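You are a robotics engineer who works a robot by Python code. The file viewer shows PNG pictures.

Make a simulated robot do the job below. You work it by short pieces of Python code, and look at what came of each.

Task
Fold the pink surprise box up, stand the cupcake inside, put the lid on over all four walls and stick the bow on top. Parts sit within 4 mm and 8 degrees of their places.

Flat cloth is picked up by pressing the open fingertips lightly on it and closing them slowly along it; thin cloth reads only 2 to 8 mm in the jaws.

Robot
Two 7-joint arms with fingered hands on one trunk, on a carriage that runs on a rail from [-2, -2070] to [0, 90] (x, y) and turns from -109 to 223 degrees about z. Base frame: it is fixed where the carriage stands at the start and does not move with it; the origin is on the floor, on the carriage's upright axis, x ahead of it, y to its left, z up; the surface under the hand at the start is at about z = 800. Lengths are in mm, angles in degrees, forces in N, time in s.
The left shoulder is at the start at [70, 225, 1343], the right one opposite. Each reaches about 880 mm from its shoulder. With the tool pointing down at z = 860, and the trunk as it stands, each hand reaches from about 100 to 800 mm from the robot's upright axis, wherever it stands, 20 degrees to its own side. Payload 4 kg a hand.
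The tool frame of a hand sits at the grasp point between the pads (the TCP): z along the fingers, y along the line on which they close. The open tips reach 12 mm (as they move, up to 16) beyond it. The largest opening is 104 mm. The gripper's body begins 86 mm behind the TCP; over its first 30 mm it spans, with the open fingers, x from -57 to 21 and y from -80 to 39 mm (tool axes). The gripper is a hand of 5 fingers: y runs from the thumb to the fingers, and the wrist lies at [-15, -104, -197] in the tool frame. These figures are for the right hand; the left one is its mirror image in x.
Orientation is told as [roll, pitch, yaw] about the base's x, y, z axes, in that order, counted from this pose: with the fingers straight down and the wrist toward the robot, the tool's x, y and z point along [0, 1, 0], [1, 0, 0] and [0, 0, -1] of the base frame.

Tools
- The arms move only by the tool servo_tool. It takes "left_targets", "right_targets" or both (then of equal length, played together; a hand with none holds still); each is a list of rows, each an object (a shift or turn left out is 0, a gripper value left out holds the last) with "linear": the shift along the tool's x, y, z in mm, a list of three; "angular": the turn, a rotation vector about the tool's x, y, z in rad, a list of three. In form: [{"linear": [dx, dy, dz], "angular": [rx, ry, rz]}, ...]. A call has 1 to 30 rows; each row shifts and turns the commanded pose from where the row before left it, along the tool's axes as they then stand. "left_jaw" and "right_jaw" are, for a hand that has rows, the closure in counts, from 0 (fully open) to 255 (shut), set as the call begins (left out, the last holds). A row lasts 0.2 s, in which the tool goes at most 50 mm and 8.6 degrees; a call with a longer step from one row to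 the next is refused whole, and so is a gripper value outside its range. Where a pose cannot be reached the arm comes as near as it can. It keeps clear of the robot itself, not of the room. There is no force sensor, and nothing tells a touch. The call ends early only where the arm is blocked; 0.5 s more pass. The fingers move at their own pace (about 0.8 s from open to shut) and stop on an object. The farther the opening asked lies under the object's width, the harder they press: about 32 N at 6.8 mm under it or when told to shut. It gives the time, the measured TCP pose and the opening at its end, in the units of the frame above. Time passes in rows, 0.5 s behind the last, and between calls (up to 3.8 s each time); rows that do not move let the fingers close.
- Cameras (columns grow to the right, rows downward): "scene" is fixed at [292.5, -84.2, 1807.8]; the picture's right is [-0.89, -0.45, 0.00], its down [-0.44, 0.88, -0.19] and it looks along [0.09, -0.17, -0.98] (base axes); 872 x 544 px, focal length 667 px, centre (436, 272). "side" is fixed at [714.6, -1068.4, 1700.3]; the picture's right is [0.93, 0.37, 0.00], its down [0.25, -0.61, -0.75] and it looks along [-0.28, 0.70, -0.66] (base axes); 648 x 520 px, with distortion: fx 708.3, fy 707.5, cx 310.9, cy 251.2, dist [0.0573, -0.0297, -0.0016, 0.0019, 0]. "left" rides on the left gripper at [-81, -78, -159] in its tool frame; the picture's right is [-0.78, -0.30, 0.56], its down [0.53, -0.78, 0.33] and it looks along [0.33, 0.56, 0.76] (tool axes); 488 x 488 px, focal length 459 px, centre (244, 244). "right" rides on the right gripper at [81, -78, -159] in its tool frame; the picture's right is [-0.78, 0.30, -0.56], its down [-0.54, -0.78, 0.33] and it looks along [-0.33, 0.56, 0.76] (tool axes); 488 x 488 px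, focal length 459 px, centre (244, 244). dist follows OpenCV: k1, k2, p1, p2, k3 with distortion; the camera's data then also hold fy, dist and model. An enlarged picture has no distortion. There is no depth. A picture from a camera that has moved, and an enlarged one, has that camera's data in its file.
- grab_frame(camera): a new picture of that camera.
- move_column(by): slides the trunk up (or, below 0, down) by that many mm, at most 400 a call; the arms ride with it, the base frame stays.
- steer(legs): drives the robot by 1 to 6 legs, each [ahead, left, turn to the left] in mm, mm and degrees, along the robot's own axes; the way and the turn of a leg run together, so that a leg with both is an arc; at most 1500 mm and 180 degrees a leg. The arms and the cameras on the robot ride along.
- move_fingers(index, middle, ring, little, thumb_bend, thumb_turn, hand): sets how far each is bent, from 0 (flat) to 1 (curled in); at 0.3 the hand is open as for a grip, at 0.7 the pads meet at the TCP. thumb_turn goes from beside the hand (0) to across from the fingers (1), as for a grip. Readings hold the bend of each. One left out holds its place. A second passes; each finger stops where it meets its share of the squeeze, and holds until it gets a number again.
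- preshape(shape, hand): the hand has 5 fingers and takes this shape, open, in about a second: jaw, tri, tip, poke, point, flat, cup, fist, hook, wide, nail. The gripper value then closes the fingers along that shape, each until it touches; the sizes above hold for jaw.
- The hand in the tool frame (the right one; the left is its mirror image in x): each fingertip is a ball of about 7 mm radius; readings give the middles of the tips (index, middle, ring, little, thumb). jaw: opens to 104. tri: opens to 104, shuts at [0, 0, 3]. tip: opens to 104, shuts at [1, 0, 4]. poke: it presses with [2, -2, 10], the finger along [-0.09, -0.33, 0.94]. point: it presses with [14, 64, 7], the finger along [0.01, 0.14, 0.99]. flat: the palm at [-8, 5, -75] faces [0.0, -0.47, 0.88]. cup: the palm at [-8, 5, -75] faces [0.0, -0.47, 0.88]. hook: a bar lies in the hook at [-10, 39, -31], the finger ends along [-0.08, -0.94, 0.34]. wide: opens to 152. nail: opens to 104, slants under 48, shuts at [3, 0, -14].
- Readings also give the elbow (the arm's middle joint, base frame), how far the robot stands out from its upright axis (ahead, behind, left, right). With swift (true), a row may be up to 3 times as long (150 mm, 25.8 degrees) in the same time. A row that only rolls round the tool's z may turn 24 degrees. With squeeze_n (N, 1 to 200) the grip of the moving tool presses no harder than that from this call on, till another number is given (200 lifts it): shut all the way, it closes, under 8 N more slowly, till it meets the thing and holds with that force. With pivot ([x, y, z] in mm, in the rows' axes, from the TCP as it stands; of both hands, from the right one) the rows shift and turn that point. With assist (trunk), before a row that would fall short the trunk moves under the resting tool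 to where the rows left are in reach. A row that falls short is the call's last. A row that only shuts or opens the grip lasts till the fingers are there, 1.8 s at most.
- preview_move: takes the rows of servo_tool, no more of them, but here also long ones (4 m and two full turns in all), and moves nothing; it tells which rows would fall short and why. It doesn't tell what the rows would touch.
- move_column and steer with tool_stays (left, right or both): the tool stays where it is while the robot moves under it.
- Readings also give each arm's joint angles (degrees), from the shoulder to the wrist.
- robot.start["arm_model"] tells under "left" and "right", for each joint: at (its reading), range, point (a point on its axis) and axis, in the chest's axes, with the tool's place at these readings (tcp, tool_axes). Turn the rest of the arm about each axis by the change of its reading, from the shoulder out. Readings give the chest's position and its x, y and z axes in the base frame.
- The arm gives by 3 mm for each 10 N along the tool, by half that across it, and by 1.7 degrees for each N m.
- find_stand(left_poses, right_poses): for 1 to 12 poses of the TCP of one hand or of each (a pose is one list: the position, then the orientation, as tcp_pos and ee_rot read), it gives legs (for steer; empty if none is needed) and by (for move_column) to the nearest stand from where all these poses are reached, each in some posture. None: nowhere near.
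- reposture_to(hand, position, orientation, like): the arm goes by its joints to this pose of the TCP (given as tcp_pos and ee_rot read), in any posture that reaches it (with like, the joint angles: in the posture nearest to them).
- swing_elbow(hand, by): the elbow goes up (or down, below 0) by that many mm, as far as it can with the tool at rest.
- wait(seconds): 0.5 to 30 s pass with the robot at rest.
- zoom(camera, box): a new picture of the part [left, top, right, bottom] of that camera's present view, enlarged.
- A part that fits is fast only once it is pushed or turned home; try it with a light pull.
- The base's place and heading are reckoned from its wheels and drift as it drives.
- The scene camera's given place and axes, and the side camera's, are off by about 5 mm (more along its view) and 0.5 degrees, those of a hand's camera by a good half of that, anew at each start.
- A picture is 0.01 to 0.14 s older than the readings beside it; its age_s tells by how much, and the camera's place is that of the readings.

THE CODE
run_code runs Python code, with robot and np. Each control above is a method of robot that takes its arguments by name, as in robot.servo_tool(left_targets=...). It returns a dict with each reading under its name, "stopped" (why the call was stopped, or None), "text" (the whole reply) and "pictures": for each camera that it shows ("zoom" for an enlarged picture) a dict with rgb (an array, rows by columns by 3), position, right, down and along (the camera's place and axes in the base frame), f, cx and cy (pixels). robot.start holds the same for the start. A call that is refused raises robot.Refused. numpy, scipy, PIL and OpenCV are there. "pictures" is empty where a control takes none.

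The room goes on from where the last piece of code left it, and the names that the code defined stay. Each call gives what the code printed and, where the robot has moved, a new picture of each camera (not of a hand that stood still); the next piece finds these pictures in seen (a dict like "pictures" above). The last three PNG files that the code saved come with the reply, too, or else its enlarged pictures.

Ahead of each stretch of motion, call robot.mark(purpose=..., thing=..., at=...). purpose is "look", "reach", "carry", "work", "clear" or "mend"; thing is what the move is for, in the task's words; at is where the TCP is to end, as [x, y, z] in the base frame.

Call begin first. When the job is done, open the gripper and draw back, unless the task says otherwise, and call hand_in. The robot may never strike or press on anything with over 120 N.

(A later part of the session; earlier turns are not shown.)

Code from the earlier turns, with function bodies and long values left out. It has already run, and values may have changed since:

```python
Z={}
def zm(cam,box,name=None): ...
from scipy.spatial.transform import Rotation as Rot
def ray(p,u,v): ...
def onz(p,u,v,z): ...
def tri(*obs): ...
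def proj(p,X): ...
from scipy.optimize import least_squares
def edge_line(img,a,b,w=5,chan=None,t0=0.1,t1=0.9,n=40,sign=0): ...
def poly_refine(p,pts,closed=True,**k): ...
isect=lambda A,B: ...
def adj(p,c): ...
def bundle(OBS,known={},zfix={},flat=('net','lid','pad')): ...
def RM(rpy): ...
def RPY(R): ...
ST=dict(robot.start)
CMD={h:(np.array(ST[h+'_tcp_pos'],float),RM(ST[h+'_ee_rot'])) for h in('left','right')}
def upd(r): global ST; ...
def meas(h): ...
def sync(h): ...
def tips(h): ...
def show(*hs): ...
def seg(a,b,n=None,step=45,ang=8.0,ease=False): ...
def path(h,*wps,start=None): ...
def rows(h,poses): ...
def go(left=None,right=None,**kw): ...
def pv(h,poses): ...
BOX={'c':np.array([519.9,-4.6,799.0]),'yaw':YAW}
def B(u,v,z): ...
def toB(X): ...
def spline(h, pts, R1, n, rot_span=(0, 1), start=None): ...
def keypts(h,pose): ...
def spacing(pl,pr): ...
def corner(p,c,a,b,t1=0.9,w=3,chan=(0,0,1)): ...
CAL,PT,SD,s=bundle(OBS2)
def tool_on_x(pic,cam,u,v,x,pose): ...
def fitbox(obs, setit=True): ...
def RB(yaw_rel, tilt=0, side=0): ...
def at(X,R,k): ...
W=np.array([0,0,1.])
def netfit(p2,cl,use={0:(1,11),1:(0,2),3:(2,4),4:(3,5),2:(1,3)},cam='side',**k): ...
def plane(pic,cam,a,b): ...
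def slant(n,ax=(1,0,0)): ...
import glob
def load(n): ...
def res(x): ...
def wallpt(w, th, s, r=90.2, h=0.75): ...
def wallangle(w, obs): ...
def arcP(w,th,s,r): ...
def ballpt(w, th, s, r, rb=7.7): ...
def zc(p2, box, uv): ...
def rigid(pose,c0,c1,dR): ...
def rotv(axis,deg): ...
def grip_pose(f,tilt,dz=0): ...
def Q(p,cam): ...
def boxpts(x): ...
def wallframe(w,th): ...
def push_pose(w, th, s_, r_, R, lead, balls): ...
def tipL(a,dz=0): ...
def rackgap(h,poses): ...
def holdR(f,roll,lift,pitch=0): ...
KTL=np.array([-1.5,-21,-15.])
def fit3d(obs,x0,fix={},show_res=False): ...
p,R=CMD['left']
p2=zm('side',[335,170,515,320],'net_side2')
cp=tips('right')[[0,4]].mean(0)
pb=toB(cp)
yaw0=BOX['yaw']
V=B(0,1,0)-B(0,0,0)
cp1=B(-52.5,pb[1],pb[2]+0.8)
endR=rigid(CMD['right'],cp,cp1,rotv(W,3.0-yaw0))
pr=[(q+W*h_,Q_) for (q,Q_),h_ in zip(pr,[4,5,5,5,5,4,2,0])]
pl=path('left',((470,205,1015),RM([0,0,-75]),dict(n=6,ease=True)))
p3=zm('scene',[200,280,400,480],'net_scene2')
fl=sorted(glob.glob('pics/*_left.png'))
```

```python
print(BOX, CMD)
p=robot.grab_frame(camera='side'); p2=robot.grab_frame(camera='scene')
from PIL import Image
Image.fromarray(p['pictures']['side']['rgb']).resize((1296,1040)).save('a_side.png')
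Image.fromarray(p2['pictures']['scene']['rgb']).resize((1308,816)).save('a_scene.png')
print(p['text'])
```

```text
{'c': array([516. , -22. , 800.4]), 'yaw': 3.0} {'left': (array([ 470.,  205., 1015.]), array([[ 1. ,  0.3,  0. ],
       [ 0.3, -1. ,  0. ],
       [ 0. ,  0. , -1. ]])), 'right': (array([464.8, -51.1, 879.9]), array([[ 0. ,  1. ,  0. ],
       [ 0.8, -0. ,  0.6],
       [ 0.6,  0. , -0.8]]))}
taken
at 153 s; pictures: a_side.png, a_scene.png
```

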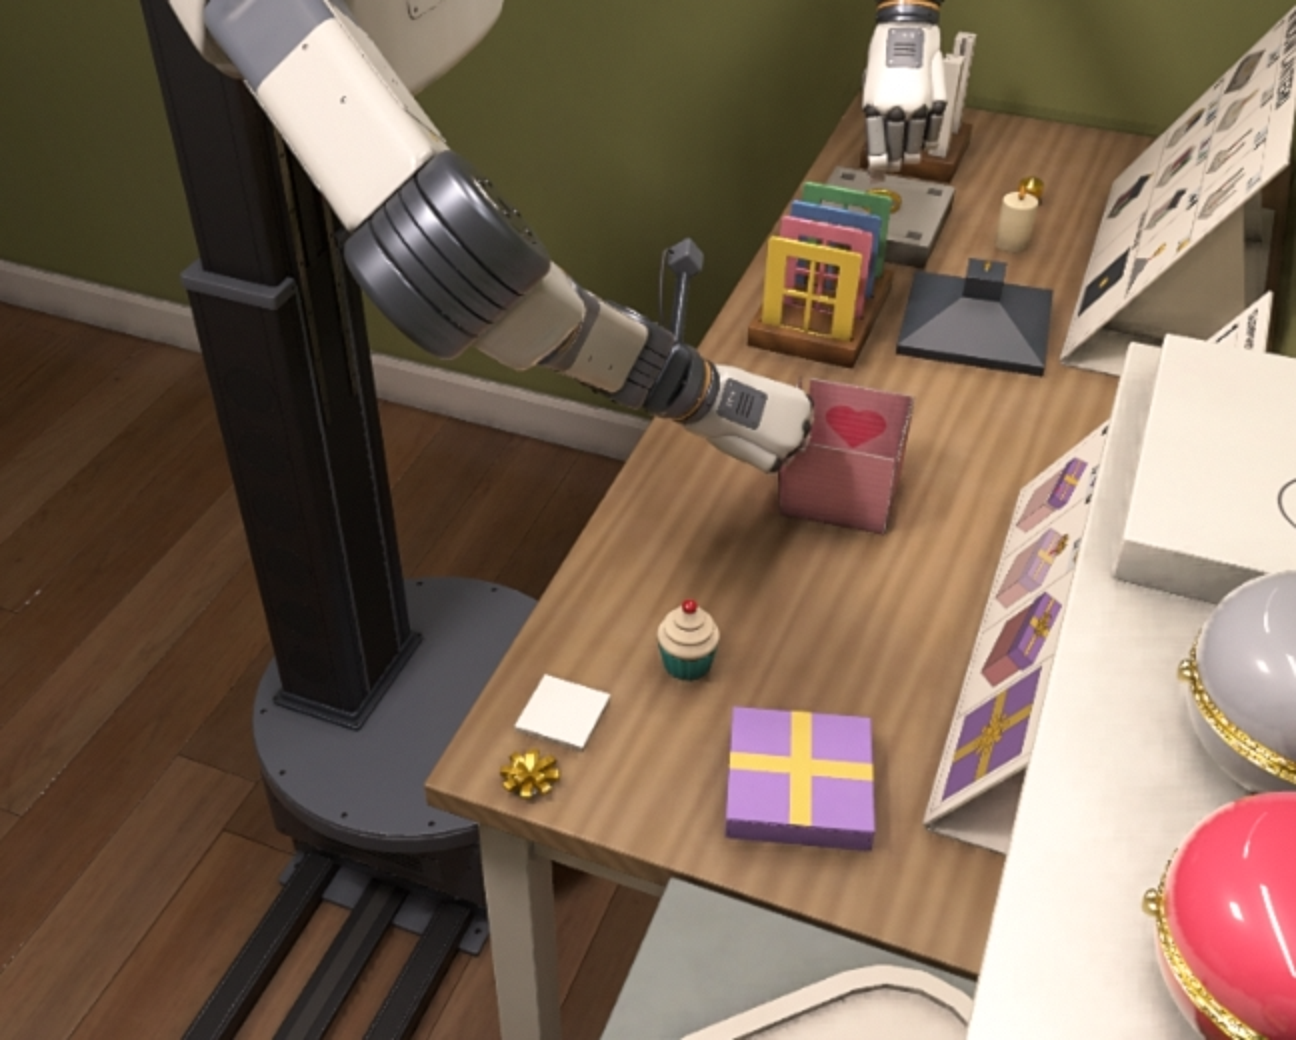

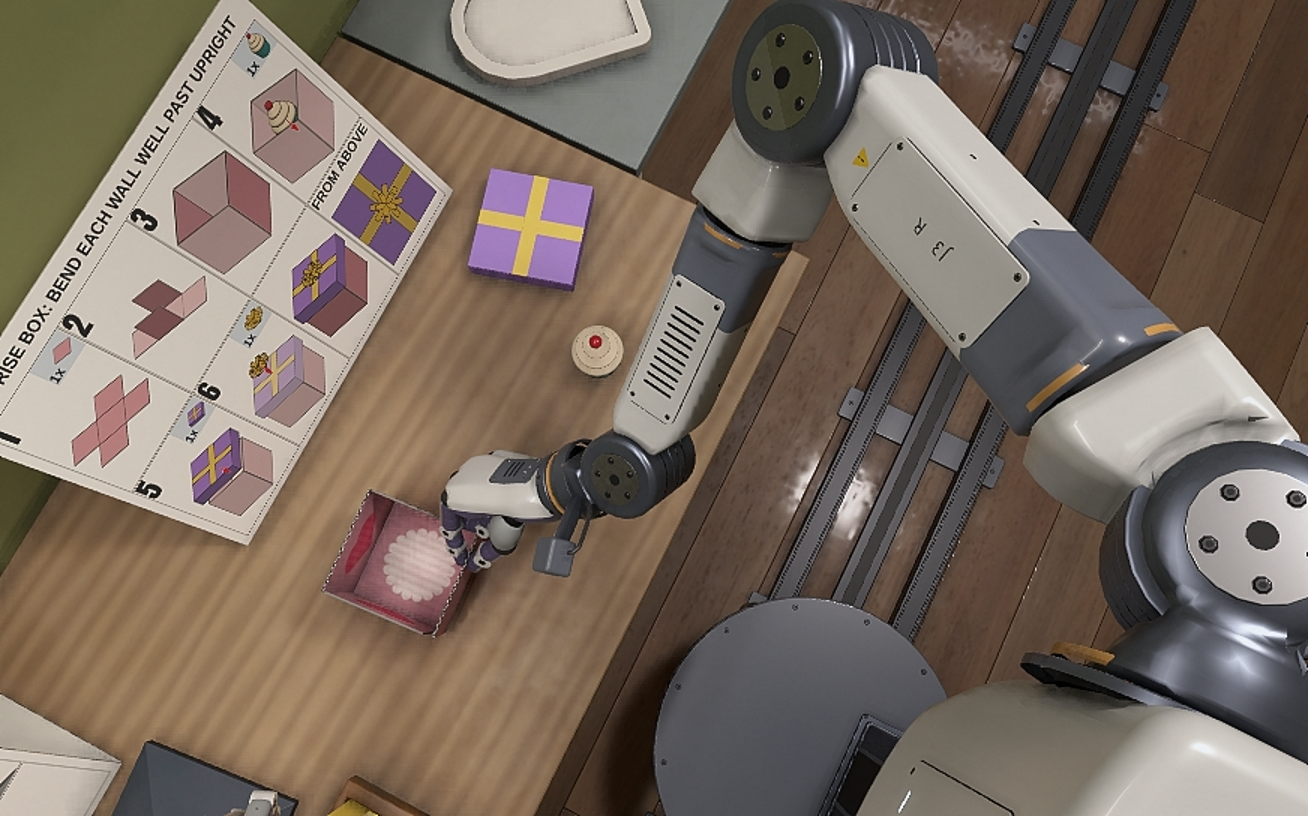

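```python
print(ST.keys())
print(ST['right_fingertips'], ST['right_joints'] if 'right_joints' in ST else None)
qs=Q(Z['cup_s'],'side'); qc=Q(Z['cup_c'],'scene')
ch,e=tri((qs,321,104),(qc,425,208)); print('cherry',ch,e)
Image.fromarray(Z['cup_s']['rgb']).save('cs.png'); Image.fromarray(Z['cup_c']['rgb']).save('cc.png')
print(Z['cup_s']['rgb'].shape, Z['cup_c']['rgb'].shape)
for z in [0,10,20,30,35,40,45,50,55,60,68,75]:
    X=np.array([ch[0],ch[1],800.4+z]); print(z, proj(qs,X).round(0), proj(qc,X).round(0))
print('scale side',np.linalg.norm(ch-qs['position'])/qs['f'],'scene',np.linalg.norm(ch-qc['position'])/qc['f'])
```

```text
dict_keys(['stopped', 'text', 'time_s', 'left_tcp_pos', 'left_ee_rot', 'left_finger_gap', 'left_shape', 'left_bend', 'left_fingertips', 'left_joint angles', 'left_elbow', 'right_tcp_pos', 'right_ee_rot', 'right_finger_gap', 'right_shape', 'right_bend', 'right_fingertips', 'right_joint angles', 'right_elbow', 'trunk travel left (down, up)', 'robot x, y, heading', 'stands out', 'chest position', 'chest axes', 'pictures', 'arm_model', "left joints allow a turn about the tool's z of", "right joints allow a turn about the tool's z of"])
[[1.4, 5.1, 3.5], [-9.0, -2.1, -58.7], [-25.7, -4.0, -66.3], [-36.8, -4.4, -70.8], [0.5, -4.0, 2.2]] None
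cherry [ 457.6 -287.5  869. ] [0.1, 0.1]
(520, 648, 3) (544, 872, 3)
0 [310. 385.] [453. 329.]
10 [311. 345.] [449. 312.]
20 [313. 305.] [445. 295.]
30 [315. 265.] [441. 278.]
35 [316. 244.] [439. 269.]
40 [316. 224.] [437. 261.]
45 [317. 203.] [435. 252.]
50 [318. 182.] [433. 243.]
55 [319. 161.] [431. 233.]
60 [320. 140.] [429. 224.]
68 [321. 107.] [426. 209.]
75 [323.  77.] [423. 196.]
scale side 0.1660514770845684 scene 0.1394739113635807
at 153 s; pictures: cs.png, cc.png
```

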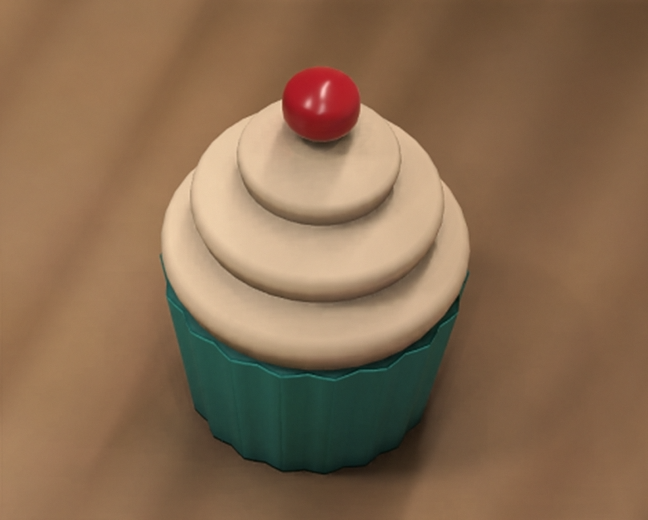

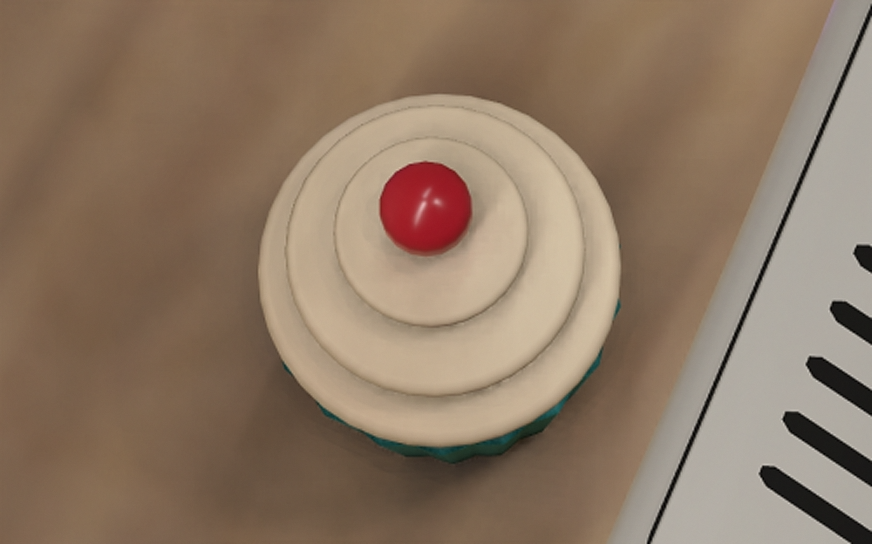

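```python
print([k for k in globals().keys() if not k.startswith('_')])
print(ST['right_bend'], ST['left_bend'], ST['left_fingertips'], ST['right_joint angles'])
p=zm('scene',[270,290,400,400],'h1'); Image.fromarray(p['rgb']).save('h1.png')
r=robot.grab_frame(camera='right'); Image.fromarray(r['pictures']['right']['rgb']).resize((976,976)).save('h2.png')
r=robot.grab_frame(camera='left'); Image.fromarray(r['pictures']['left']['rgb']).resize((976,976)).save('h3.png')
```

```text
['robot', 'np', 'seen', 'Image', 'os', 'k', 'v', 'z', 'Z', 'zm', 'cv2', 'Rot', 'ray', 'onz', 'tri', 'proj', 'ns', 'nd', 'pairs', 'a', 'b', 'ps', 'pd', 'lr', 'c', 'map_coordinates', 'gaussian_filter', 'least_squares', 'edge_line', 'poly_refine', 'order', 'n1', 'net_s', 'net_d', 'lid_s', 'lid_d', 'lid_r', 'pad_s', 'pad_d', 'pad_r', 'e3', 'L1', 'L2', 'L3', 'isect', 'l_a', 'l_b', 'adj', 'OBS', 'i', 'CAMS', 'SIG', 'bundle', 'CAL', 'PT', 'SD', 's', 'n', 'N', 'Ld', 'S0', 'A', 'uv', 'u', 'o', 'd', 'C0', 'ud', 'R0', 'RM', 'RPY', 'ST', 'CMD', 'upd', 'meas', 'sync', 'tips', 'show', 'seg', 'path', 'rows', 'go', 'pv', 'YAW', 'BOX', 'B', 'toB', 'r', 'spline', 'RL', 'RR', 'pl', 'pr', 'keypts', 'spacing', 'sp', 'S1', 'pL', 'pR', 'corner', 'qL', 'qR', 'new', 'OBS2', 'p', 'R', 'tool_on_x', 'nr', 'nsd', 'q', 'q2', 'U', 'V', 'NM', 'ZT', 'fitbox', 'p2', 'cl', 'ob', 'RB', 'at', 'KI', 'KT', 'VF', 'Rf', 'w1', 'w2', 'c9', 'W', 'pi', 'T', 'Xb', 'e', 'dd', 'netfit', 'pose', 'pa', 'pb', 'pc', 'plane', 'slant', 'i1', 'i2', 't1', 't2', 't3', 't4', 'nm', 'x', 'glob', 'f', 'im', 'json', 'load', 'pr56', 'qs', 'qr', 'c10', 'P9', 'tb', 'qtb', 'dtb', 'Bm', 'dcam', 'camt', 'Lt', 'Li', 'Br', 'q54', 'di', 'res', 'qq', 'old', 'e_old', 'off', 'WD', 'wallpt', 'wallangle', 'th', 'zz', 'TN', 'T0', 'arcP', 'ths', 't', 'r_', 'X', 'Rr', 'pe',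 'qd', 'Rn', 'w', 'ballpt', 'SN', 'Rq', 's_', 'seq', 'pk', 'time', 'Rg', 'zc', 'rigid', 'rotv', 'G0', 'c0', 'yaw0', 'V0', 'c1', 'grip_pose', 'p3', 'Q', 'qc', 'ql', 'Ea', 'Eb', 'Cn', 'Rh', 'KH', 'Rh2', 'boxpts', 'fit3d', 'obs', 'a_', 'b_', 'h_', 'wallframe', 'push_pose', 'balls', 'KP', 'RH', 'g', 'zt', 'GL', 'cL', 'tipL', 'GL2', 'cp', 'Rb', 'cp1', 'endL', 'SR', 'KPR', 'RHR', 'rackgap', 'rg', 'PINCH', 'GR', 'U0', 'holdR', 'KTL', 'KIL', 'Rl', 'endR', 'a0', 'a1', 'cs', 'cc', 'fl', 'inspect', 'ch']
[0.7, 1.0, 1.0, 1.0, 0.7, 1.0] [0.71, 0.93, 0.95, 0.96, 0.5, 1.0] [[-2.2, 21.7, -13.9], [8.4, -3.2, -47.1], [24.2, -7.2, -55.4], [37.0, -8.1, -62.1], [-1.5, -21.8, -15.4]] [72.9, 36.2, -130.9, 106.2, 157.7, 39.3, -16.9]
at 153 s; pictures: h1.png, h2.png, h3.png
```

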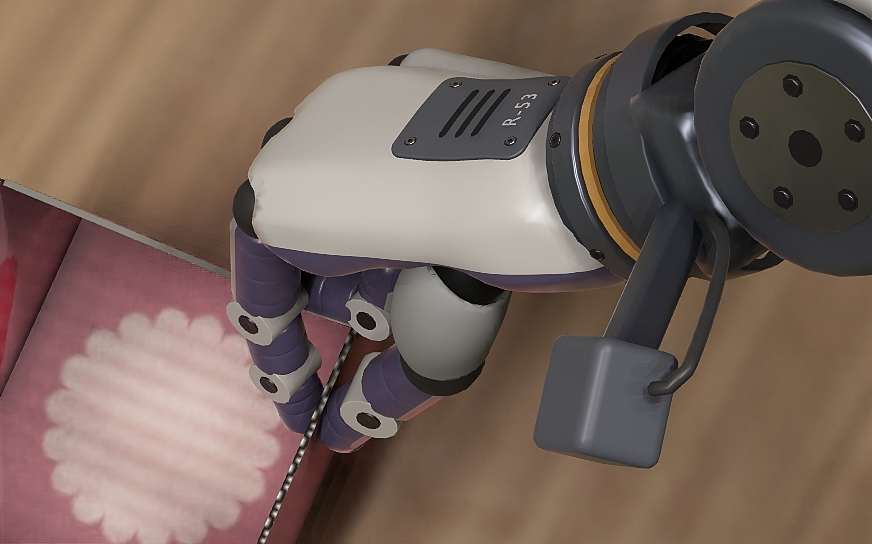

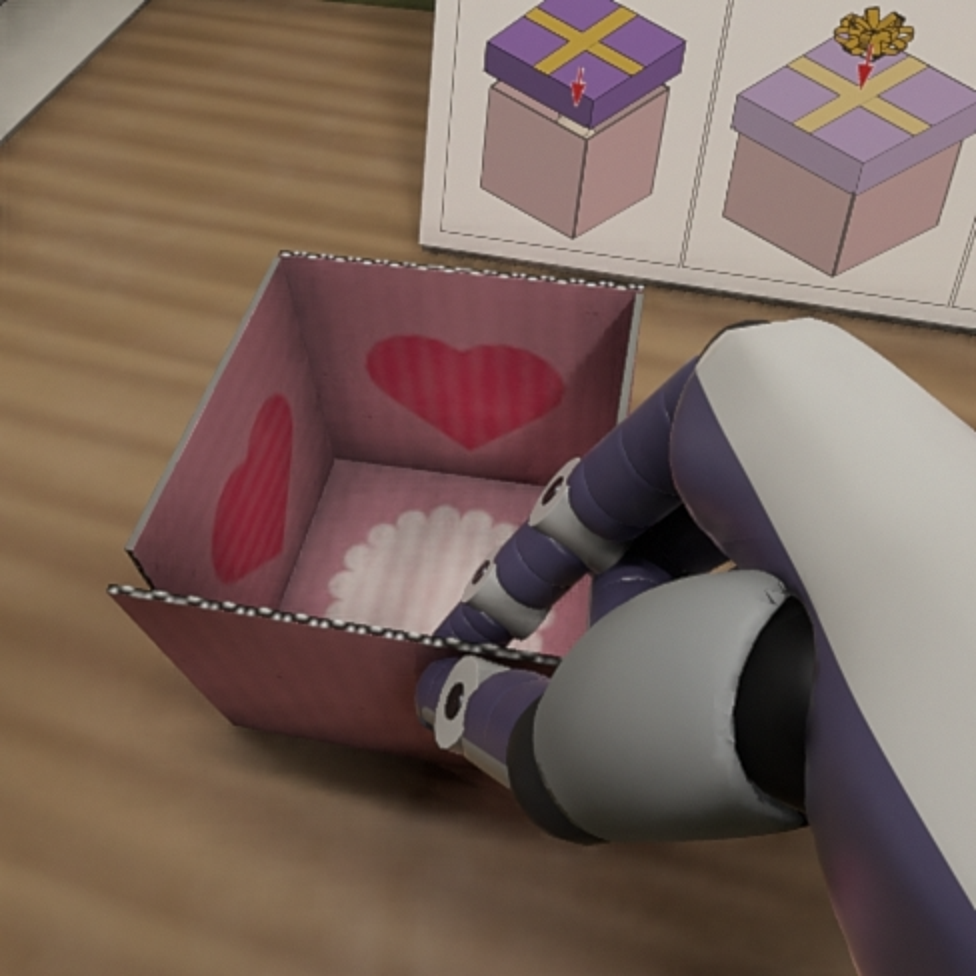

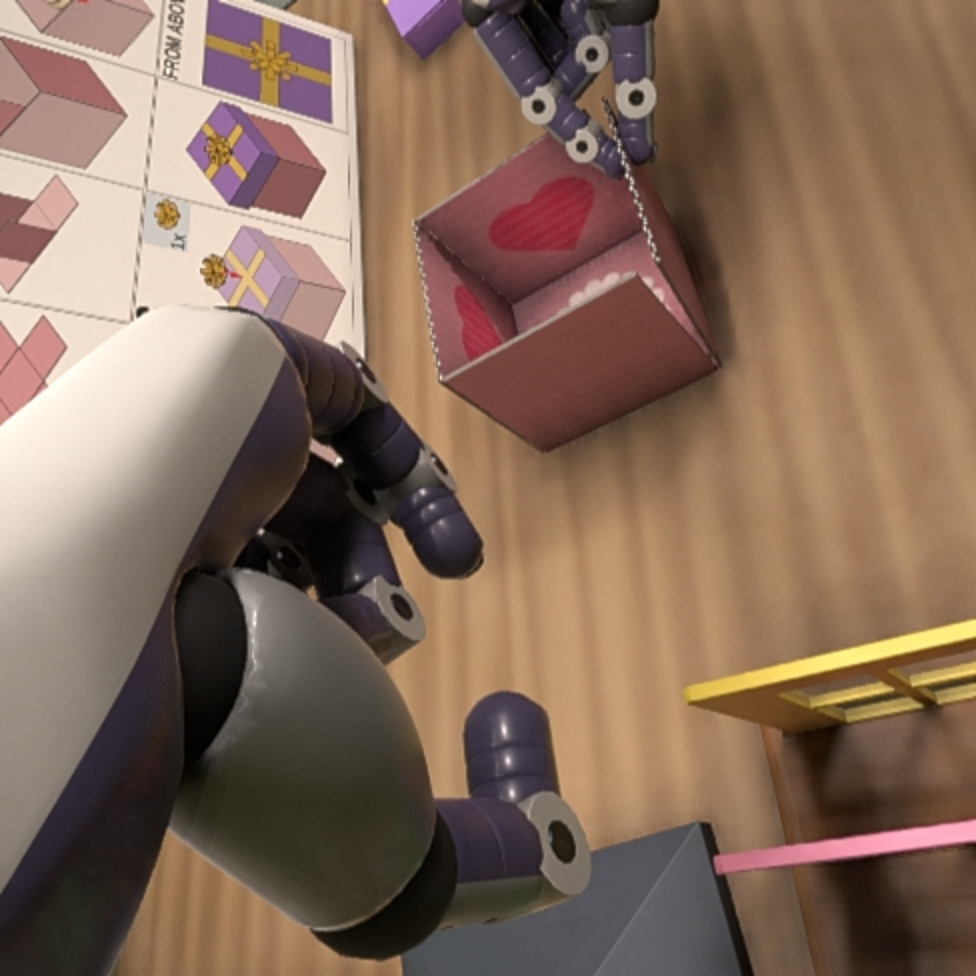

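```python
p=zm('left',[225,0,345,120],'h4'); Image.fromarray(p['rgb']).resize((976,976)).save('h4.png')
p=zm('side',[330,165,450,261],'h5'); Image.fromarray(p['rgb']).resize((1296,1040)).save('h5.png')
print(CAL)
```

```text
{'scene': array([ 0.8, -1.3,  1.6,  0.4, -0. ,  0.1]), 'side': array([-4.7, -2.7, -4.8,  0.1,  0. ,  0.1]), 'left': array([-0.7,  1.6,  0.9, -0.2, -0.1,  0. ]), 'right': array([1.2, 0.3, 2.8, 0.1, 0.1, 0.1])}
at 153 s; pictures: h4.png, h5.png
```

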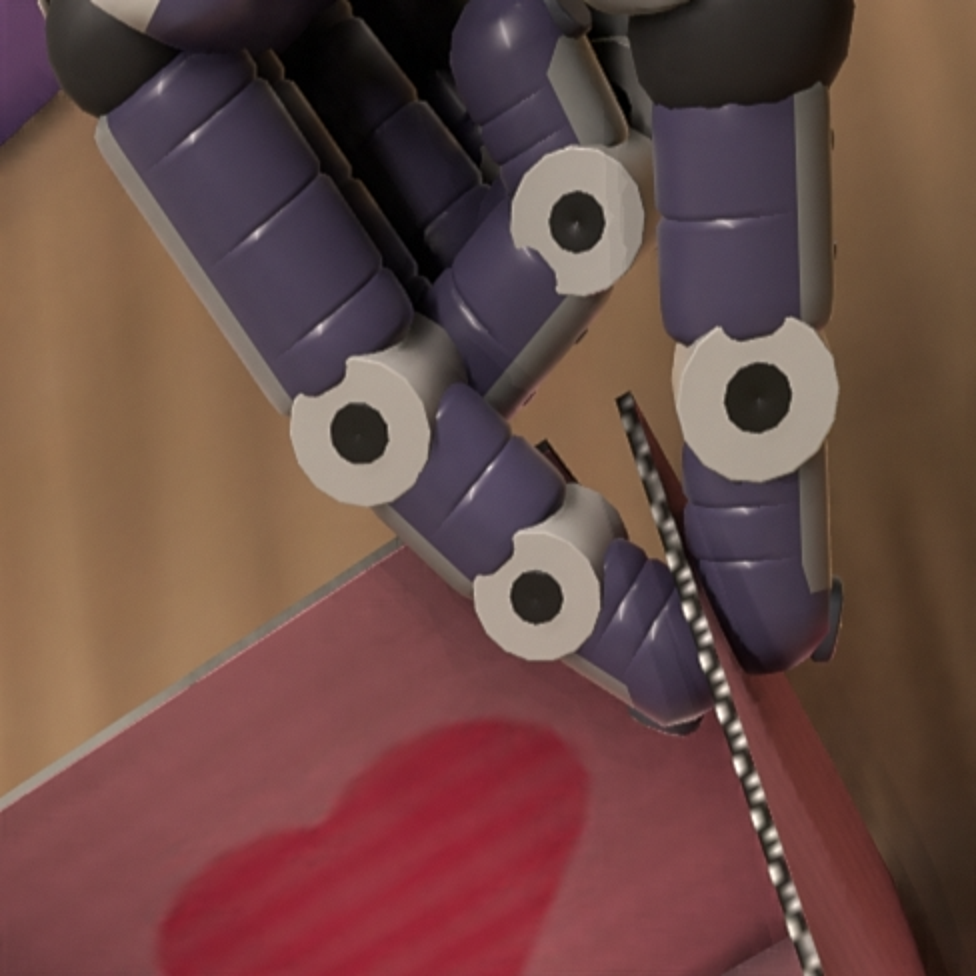

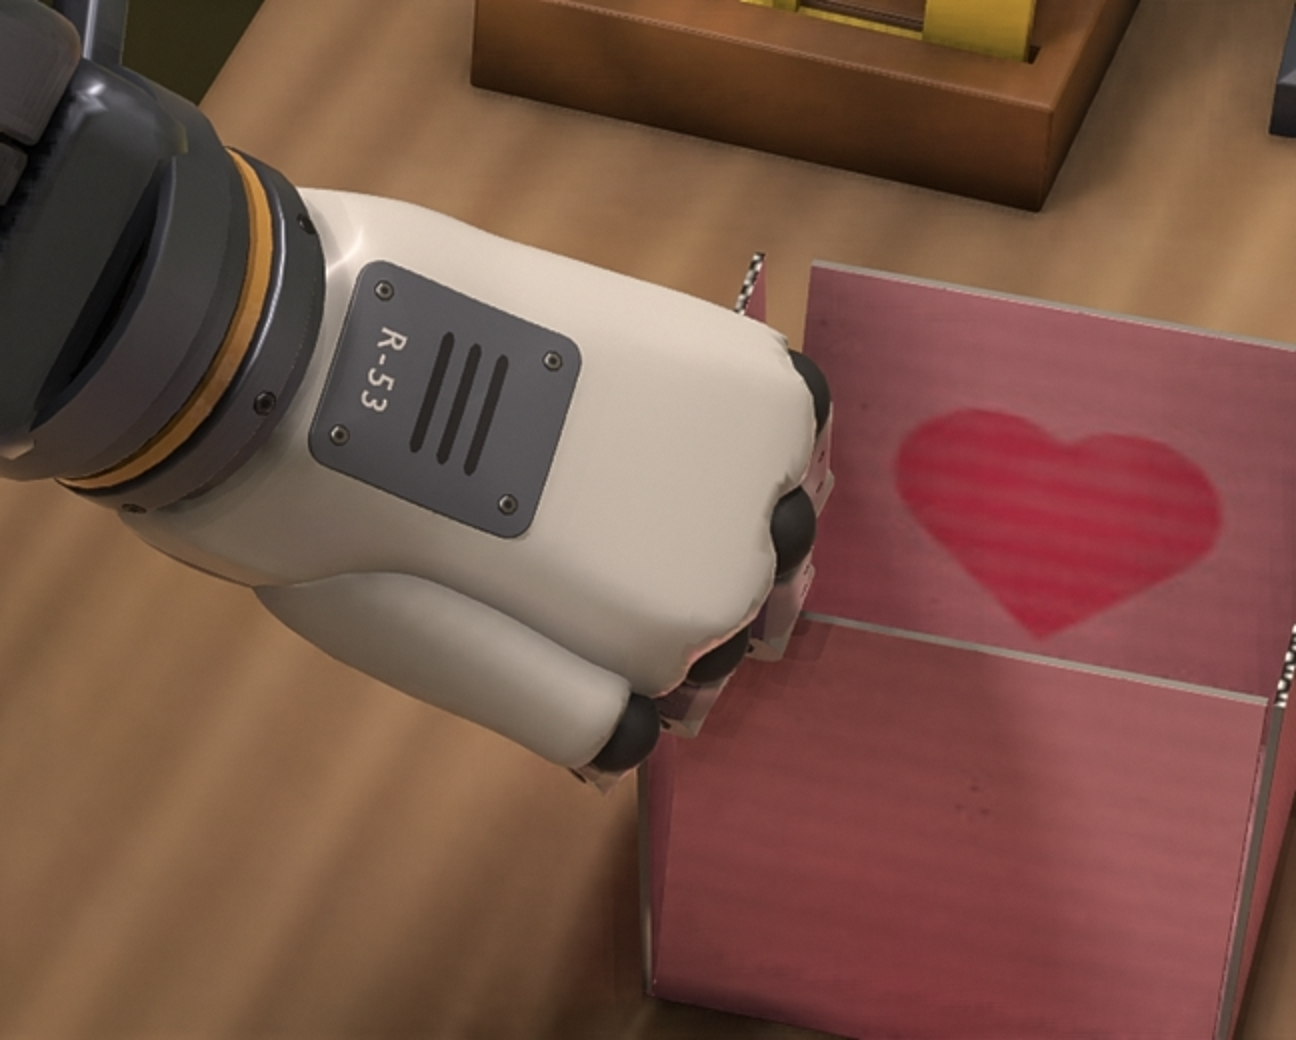

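```python
q1=Q(Z['h1'],'scene'); q4=Q(Z['h4'],'left')
p,R=meas('right')
for nm_,a,b in [('iPIP',(248,324),(359,433)),('iDIP',(269,383),(536,597)),('mDIP',(366,321),(577,222)),('tIP',(371,421),(757,397))]:
    X,e=tri((q1,*a),(q4,b[0]/2,b[1]/2)); print(nm_,(R.T@(X-p)).round(1),e)
# points on plane x=const from the left camera
def onx(q,u,v,x):
    o,d=ray(q,u,v);o=R.T@(o-p);d=R.T@d;return (o+d*(x-o[0])/d[0]).round(1)
print('iMCP',onx(q4,115/2,40/2,12),'mPIP',onx(q4,440/2,350/2,-10),'tMCP',onx(q4,742/2,10/2,0))
```

```text
iPIP [ 12.1  23.7 -32.9] [0.3, 0.3]
iDIP [ 8.6 14.8 -9.1] [0.3, 0.3]
mDIP [ -2.   -3.3 -40.1] [0.2, 0.2]
tIP [  8.7 -15.5 -16.4] [0.2, 0.2]
iMCP [ 12.   28.6 -78.1] mPIP [-10.   17.4 -35.7] tMCP [  0.  -27.6 -49.7]
at 153 s; pictures: none, as the robot has not moved
```

```python
CUP=np.array([457.6,-287.5,800.4])
def handballs(g):
    y=g/2+7; zt=3.5+4*np.sin(np.pi*min(g,104)/104)
    f=g/52
    iP=np.array([4,23.7+12.5*f,-33]); iT=np.array([1.4+1.5*f,y,zt]); iM=np.array([8,28.6,-78])
    tT=np.array([0,-y,zt-1]); tI=np.array([0,-15.5-24*f,-15]); tM=np.array([0,-28-17*f,-48])
    caps=[(iT,iP,7,9.5),(iP,iM,9.5,11),(tT,tI,7.5,9.5),(tI,tM,9.5,11.5),(tM,np.array([0,-38-5*f,-75]),11.5,18),
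          (np.array([-11,22,-33]),np.array([-10,-3.3,-40]),9,8),(np.array([-28,18,-36]),np.array([-26,-5,-47]),9,8),(np.array([-44,10,-39]),np.array([-39,-6,-53]),8.5,7.5),
          (np.array([-44,10,-39]),np.array([-48,18,-75]),8.5,10),(np.array([-28,18,-36]),np.array([-30,26,-80]),9,10)]
    out=[]
    for a,b,ra,rb in caps:
        for t in np.linspace(0,1,6): out.append(np.r_[a+(b-a)*t,ra+(rb-ra)*t])
    return np.array(out)
def wallgap(pose,g,skip=()):
    p,R=pose;Hb=handballs(g);X=toB(p+Hb[:,:3]@R.T);out={}
    for w,(lo,hi) in dict(near=([-50.9,-50,0],[-49.3,50,91]),far=([49.3,-50,0],[50.9,50,91]),left=([-50,49.3,0],[50,50.9,91]),right=([-50,-50.9,0],[50,-49.3,91])).items():
        d=np.linalg.norm(np.maximum(0,np.maximum(np.array(lo)-X,X-np.array(hi))),axis=1)-Hb[:,3]
        out[w]=round(float(d.min()),1)
    return out
RC=RM([0,0,20])
KC=np.array([1.5,0,0])
hov=at(CUP+[0,0,41+52],RC,KC)
p0=CMD['right'][0]
pr=[CMD['right']]+spline('right',[p0+[0,0,75],[464,-130,985],[458,-287,985],hov[0]],RC,11,rot_span=(0.12,0.85))
for q in pr: print(q[0].round(0),np.round(RPY(q[1]),0),wallgap(q,70))
pv('right',pr+path('right',(hov[0]-[0,0,52],RC),start=hov))
```

```text
[465. -51. 880.] [38. -1. -1.] {'near': 5.5, 'far': 52.5, 'left': 64.8, 'right': 0.9}
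[465. -52. 894.] [38. -1. -1.] {'near': 17.7, 'far': 52.5, 'left': 65.9, 'right': 12.2}
[465. -62. 920.] [38. -1. -1.] {'near': 38.9, 'far': 58.3, 'left': 79.2, 'right': 22.9}
[464. -87. 944.] [32. -1.  2.] {'near': 54.4, 'far': 72.5, 'left': 109.0, 'right': 42.4}
[ 463. -118.  958.] [26. -2.  5.] {'near': 72.8, 'far': 90.3, 'left': 141.7, 'right': 64.9}
[ 462. -152.  965.] [21. -2.  9.] {'near': 94.6, 'far': 111.5, 'left': 173.6, 'right': 89.3}
[ 461. -187.  966.] [15. -2. 12.] {'near': 118.2, 'far': 134.6, 'left': 204.4, 'right': 114.5}
[ 460. -221.  961.] [ 9. -1. 15.] {'near': 142.4, 'far': 158.4, 'left': 233.7, 'right': 139.7}
[ 459. -253.  949.] [ 3. -1. 18.] {'near': 165.3, 'far': 181.2, 'left': 260.5, 'right': 163.3}
[ 458. -279.  926.] [ 0.  0. 20.] {'near': 183.8, 'far': 199.6, 'left': 281.6, 'right': 182.1}
[ 458. -288.  905.] [ 0.  0. 20.] {'near': 190.4, 'far': 206.2, 'left': 288.8, 'right': 188.9}
[ 458. -289.  893.] [ 0.  0. 20.] {'near': 190.9, 'far': 206.7, 'left': 289.3, 'right': 189.3}
right hand would fall short: row 5, 6, 7, 8 (row 5: joint 3, 5 at its end (1 is at the shoulder); short by 12.0 mm and 3.0 degrees; another posture of the arm reaches the last pose; with assist the robot looks for a place from which the rows are in reach)
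right fingertips at the last pose, as now bent (base frame): [[464.0, -286.0, 839.0], [459.0, -298.0, 900.0], [463.0, -314.0, 908.0], [466.0, -326.0, 913.0], [455.0, -291.0, 840.0]]
at 153 s; pictures: scene, side
```

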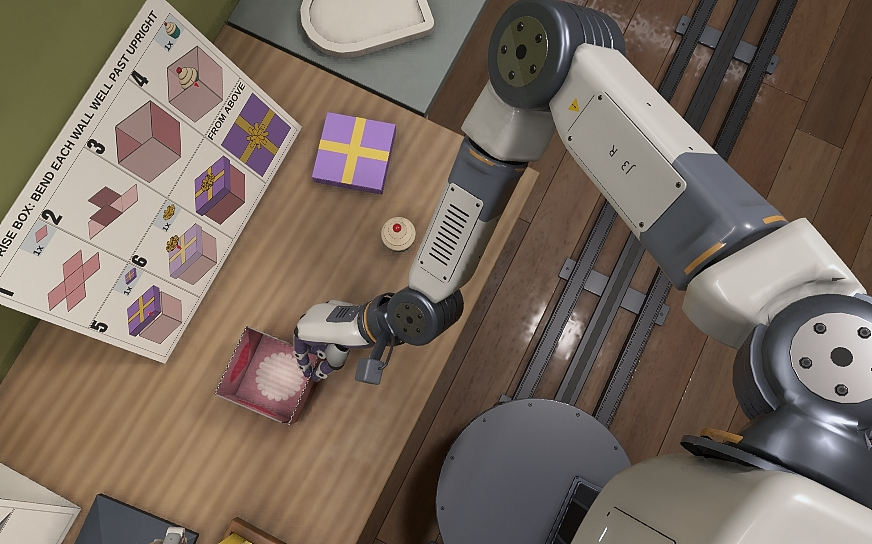

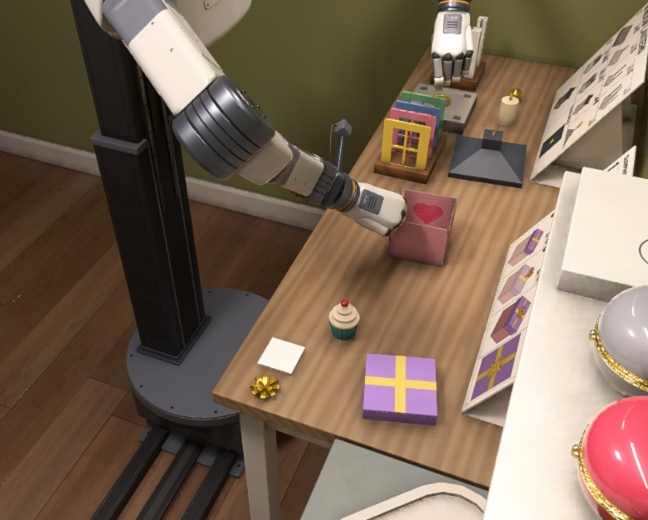

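```python
AM=robot.start['arm_model']
import pprint; pprint.pprint(AM['right'],width=200)
print(ST['chest position'],ST['chest axes'],ST['trunk travel left (down, up)'],ST['right_elbow'],ST['robot x, y, heading'])
print(robot.start['right_joint angles'],robot.start['chest position'])
```

```text
{'at': [-27.48, 37.56, 41.59, 143.81, 52.75, -88.87, 10.45],
 'axis': [[0.0, -1.0, 0.0], [-0.8872, 0.0, 0.4614], [-0.3658, -0.6096, -0.7033], [-0.3785, -0.5929, 0.7108], [0.7972, 0.1813, 0.5758], [0.1452, -0.9834, 0.1086], [0.6016, 0.0006, -0.7988]],
 'point': [[70.0, -155.0, 0.0], [70.0, -225.0, 0.0], [32.7, -287.2, -71.7], [-37.4, -442.8, -238.8], [53.6, -439.9, -188.0], [227.1, -400.5, -62.7], [260.2, -400.4, -106.6]],
 'range': [[-66.0, 170.0], [-23.0, 147.0], [-147.0, 147.0], [2.0, 144.0], [-164.0, 164.0], [-115.0, 115.0], [-172.0, 172.0]],
 'slides': [False, False, False, False, False, False, False],
 'tcp': [331.5, -385.3, -259.9],
 'tool_axes': [[-0.0004, 1.0, 0.0005], [1.0, 0.0004, -0.0003], [-0.0003, 0.0005, -1.0]]}
[0.1, -0.5, 1341.5] [[1.0, -0.0001, 0.0001], [0.0001, 1.0, 0.0], [-0.0001, 0.0, 1.0]] [-838.0, 102.0] [336.2, -411.9, 1242.9] [-1.2, -2.5, -0.1]
[-27.5, 37.6, 41.6, 143.8, 52.7, -88.9, 10.4] [-1.0, -0.7, 1343.0]
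at 153 s; pictures: none, as the robot has not moved
```

```python
def FK(h,qd):
    m=AM[h];T=np.eye(4);pts=[]
    for i in range(7):
        a=np.array(m['axis'][i]);a=a/np.linalg.norm(a);pt=np.array(m['point'][i])
        pts.append(T[:3,:3]@pt+T[:3,3])
        Rj=Rot.from_rotvec(a*np.radians(qd[i]-m['at'][i])).as_matrix();M=np.eye(4);M[:3,:3]=Rj;M[:3,3]=pt-Rj@pt;T=T@M
    C=np.array(ST['chest axes']).T;c=np.array(ST['chest position'])
    return c+C@(T[:3,:3]@np.array(m['tcp'])+T[:3,3]),C@T[:3,:3]@np.array(m['tool_axes']).T,[c+C@x for x in pts]
def IK(h,pose,q0,w=0.02,marg=0):
    rg_=np.array(AM[h]['range']);lo,hi=rg_[:,0]+marg,rg_[:,1]-marg;q0=np.clip(np.array(q0,float),lo+1e-3,hi-1e-3)
    def res(q):
        p,R,_=FK(h,q);return np.r_[p-pose[0],np.degrees(Rot.from_matrix(R@pose[1].T).as_rotvec())*4,(q-q0)*w]
    s=least_squares(res,q0,bounds=(lo,hi));return s.x,np.linalg.norm(s.fun[:6])
qn=np.array(ST['right_joint angles'])
print(FK('right',qn)[0],meas('right')[0],FK('right',qn)[2][3])
q=qn
for ps_ in pr+[(hov[0]-[0,0,52],RC)]:
    q,e=IK('right',ps_,q);print(ps_[0].round(0),q.round(0),round(e,1),FK('right',q)[2][3].round(0))
```

```text
[465.9 -51.7 880.7] [465.2 -50.7 880.6] [ 337.  -414.2 1245.8]
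[465. -51. 880.] [  73.   36. -131.  106.  157.   39.  -17.] 0.0 [ 337. -414. 1245.]
[465. -52. 894.] [  75.   37. -131.  108.  159.   39.  -18.] 0.0 [ 338. -418. 1256.]
[465. -62. 920.] [  80.   39. -133.  113.  162.   39.  -20.] 0.0 [ 335. -430. 1280.]
[464. -87. 944.] [  93.   36. -145.  117.  164.   39.  -17.] 0.0 [ 351. -418. 1342.]
[ 463. -118.  958.] [  97.   42. -147.  119.  164.   36.  -26.] 9.4 [ 329. -446. 1356.]
[ 462. -152.  965.] [  98.   49. -147.  120.  164.   32.  -36.] 19.6 [ 301. -476. 1357.]
[ 461. -187.  966.] [  98.   55. -147.  120.  164.   29.  -46.] 28.5 [ 274. -498. 1355.]
[ 460. -221.  961.] [  98.   60. -147.  119.  164.   28.  -56.] 35.2 [ 250. -514. 1350.]
[ 459. -253.  949.] [  97.   63. -147.  118.  164.   27.  -65.] 38.0 [ 235. -524. 1344.]
[ 458. -279.  926.] [  95.   63. -147.  115.  164.   27.  -69.] 32.8 [ 232. -525. 1338.]
[ 458. -288.  905.] [  93.   62. -147.  112.  164.   26.  -68.] 24.3 [ 241. -520. 1333.]
[ 458. -289.  893.] [  91.   60. -147.  111.  164.   26.  -67.] 20.0 [ 248. -516. 1329.]
[ 458. -289.  841.] [  86.   53. -147.  104.  164.   27.  -62.] 3.0 [ 282. -490. 1308.]
at 153 s; pictures: none, as the robot has not moved
```

```python
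def family(h,pose,n=60,seed=0):
    rng=np.random.default_rng(seed);rg_=np.array(AM[h]['range']);S=[]
    for i in range(n):
        q,e=IK(h,pose,rng.uniform(rg_[:,0],rg_[:,1]),w=0.001)
        if e<0.5:S.append(q)
    S=np.array(S);return S[np.lexsort((S[:,2],np.sign(S[:,5])))]
def thin(S,d=14):
    out=[]
    for q in S:
        if not out or np.abs(q-out[-1]).max()>d: out.append(q)
    return out
np.set_printoptions(linewidth=200)
for nm_,pose in [('now up',pr[2]),('cup hover',hov),('box45',(np.array([520,-20,843.]),RM([0,0,45])))]:
    print(nm_)
    for q in thin(family('right',pose)): print('  ',q.round(0),FK('right',q)[2][3].round(0))
```

```text
now up
   [  73.   43. -124.  113.  -14.  -37.  149.] [ 314. -447. 1255.]
   [  60.   48. -108.  113.   -6.  -35.  132.] [ 278. -464. 1216.]
   [ 48.  49. -92. 113.   1. -35. 117.] [ 246. -470. 1182.]
   [ 31.  47. -71. 113.  11. -36.  96.] [ 200. -463. 1135.]
   [  7.  34. -39. 113.  24. -44.  61.] [ 119. -408. 1058.]
   [ -5.  14. -16. 113.  28. -55.  31.] [  60. -300. 1009.]
   [ -8. -17.   6. 113.  24. -69.  -2.] [  46. -131. 1015.]
   [  89.   30. -147.  113.  156.   44.   -2.] [ 369. -388. 1319.]
   [  21.   44.  -59.  113. -164.   38.  -97.] [ 172. -451. 1108.]
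   [  10.   38.  -44.  113. -158.   42. -113.] [ 134. -424. 1072.]
   [  -1.   24.  -25.  113. -153.   49. -136.] [  82. -353. 1026.]
   [  -7.    4.   -9.  113. -152.   60. -160.] [  47. -245. 1002.]
   [  -7.  -23.   11.  113. -158.   72.  172.] [  53.  -96. 1027.]
cup hover
   [  94.   59. -147.  112.    1.  -27.  100.] [ 257. -510. 1339.]
   [  75.   67. -120.  112.   17.  -29.   72.] [ 209. -532. 1293.]
   [ 55.  70. -97. 112.  25. -32.  57.] [ 181. -538. 1262.]
   [ 34.  69. -71. 112.  31. -35.  45.] [ 154. -536. 1229.]
   [  8.  61. -38. 112.  36. -43.  26.] [ 111. -517. 1171.]
   [ -6.  41. -11. 112.  37. -57.   2.] [  64. -447. 1083.]
   [ -6.  14.  10. 112.  30. -74. -24.] [  55. -311. 1012.]
   [  2. -10.  29. 112.  18. -85. -49.] [ 101. -177. 1006.]
   [  87.  -23.  136.  112.  -31.  -72. -137.] [ 387. -105. 1309.]
   [  77.   67. -123.  112. -164.   28. -106.] [ 213. -531. 1297.]
   [  37.   69.  -75.  112. -150.   35. -134.] [ 158. -537. 1234.]
   [  23.   67.  -58.  112. -147.   38. -142.] [ 138. -532. 1209.]
   [  -4.   47.  -16.  112. -142.   54. -172.] [  73. -469. 1103.]
   [  -7.   31.   -2.  112. -144.   64.  172.] [  53. -399. 1049.]
   [   4.  -13.   32.  112. -164.   86.  127.] [ 112. -159. 1010.]
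   [ 87. -23. 136. 112. 149.  72.  43.] [ 387. -105. 1309.]
box45
   [  87.    9. -147.   87.    2.  -20.  117.] [ 406. -270. 1310.]
   [  84.   14. -140.   87.   12.  -21.  100.] [ 400. -295. 1292.]
   [  71.   24. -119.   87.   31.  -27.   61.] [ 369. -346. 1231.]
   [ 35.  25. -65.  87.  35. -48.  12.] [ 259. -352. 1088.]
   [ 21.  15. -42.  87.  29. -57.  -6.] [ 204. -302. 1038.]
   [  9.  -9. -11.  87.  14. -68. -36.] [ 144. -171. 1014.]
   [  8. -21.   3.  87.   6. -70. -51.] [ 136. -102. 1031.]
   [  82.   16. -137.   87. -164.   21.  -88.] [ 396. -305. 1282.]
   [  78.   20. -129.   87. -156.   24. -104.] [ 385. -327. 1260.]
   [  70.   25. -116.   87. -148.   28. -122.] [ 364. -350. 1224.]
   [  56.   28.  -96.   87. -143.   36. -143.] [ 326. -368. 1168.]
   [  43.   27.  -77.   87. -144.   43. -159.] [ 286. -364. 1117.]
   [  32.   23.  -60.   87. -146.   50. -172.] [ 247. -344. 1076.]
   [  20.   14.  -40.   87. -151.   58.  172.] [ 200. -296. 1035.]
   [  10.   -6.  -14.   87. -164.   67.  147.] [ 148. -184. 1012.]
at 153 s; pictures: none, as the robot has not moved
```

```python
up=(np.array([465,-75,945.]),RM([34,-1,2]))
qa,e=IK('right',up,[80,39,-133,113,162,39,-20]);print(qa.round(0),e)
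for yaw in (20,):
  hv=at(CUP+[0,0,41+75],RM([0,0,yaw]),KC)
  for like in ([8,61,-38,112,36,-43,26],[34,69,-71,112,31,-35,45],[-6,41,-11,112,37,-57,2]):
    qb,e=IK('right',hv,like);print('to',qb.round(0),round(e,1))
    for t in np.linspace(0,1,9):
        p_,R_,J=FK('right',qa+(qb-qa)*t);print('   ',p_.round(0),np.round(RPY(R_),0),J[3].round(0))
```

```text
[  91.   37. -143.  117.  164.   39.  -17.] 0.009751974040944102
to [  9.  63. -37. 115.  38. -45.  27.] 0.0
    [465. -75. 945.] [34. -1.  2.] [ 350. -419. 1333.]
    [431.  -2. 978.] [48. -3. 12.] [ 335. -433. 1288.]
    [ 405.   33. 1011.] [56. -7. 21.] [ 312. -446. 1248.]
    [ 391.   39. 1028.] [ 58. -13.  27.] [ 284. -459. 1216.]
    [ 389.   20. 1023.] [ 53. -16.  31.] [ 250. -473. 1192.]
    [400. -19. 999.] [ 44. -15.  34.] [ 215. -486. 1177.]
    [419. -83. 963.] [ 31. -11.  34.] [ 178. -499. 1170.]
    [ 441. -174.  931.] [17. -5. 29.] [ 143. -512. 1172.]
    [ 458. -289.  916.] [-0. -0. 20.] [ 112. -523. 1182.]
to [ 36.  71. -71. 115.  34. -37.  43.] 0.0
    [465. -75. 945.] [34. -1.  2.] [ 350. -419. 1333.]
    [441. -26. 972.] [46. -2. 10.] [ 333. -438. 1303.]
    [418.  -5. 994.] [52. -5. 18.] [ 313. -456. 1277.]
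    [ 400.   -6. 1002.] [53. -8. 25.] [ 288. -473. 1256.]
    [392. -25. 994.] [49. -9. 30.] [ 261. -489. 1241.]
    [395. -62. 972.] [41. -8. 33.] [ 233. -504. 1232.]
    [ 409. -119.  944.] [29. -5. 32.] [ 204. -517. 1229.]
    [ 431. -195.  921.] [16. -1. 28.] [ 177. -530. 1232.]
    [ 458. -289.  916.] [-0. -0. 20.] [ 151. -541. 1241.]
to [ -5.  43.  -9. 115.  39. -60.   4.] 0.0
    [465. -75. 945.] [34. -1.  2.] [ 350. -419. 1333.]
    [417.  31. 990.] [49. -5. 17.] [ 343. -420. 1279.]
    [ 381.   87. 1042.] [ 58. -13.  28.] [ 325. -421. 1228.]
    [ 367.  103. 1077.] [ 59. -23.  36.] [ 297. -424. 1183.]
    [ 377.   91. 1083.] [ 52. -29.  41.] [ 261. -428. 1145.]
    [ 407.   52. 1060.] [ 41. -30.  43.] [ 218. -433. 1115.]
    [ 445.  -22. 1015.] [ 28. -24.  41.] [ 170. -439. 1096.]
    [ 469. -137.  960.] [ 15. -13.  34.] [ 119. -446. 1086.]
    [ 458. -289.  916.] [-0. -0. 20.] [  67. -453. 1088.]
at 153 s; pictures: none, as the robot has not moved
```

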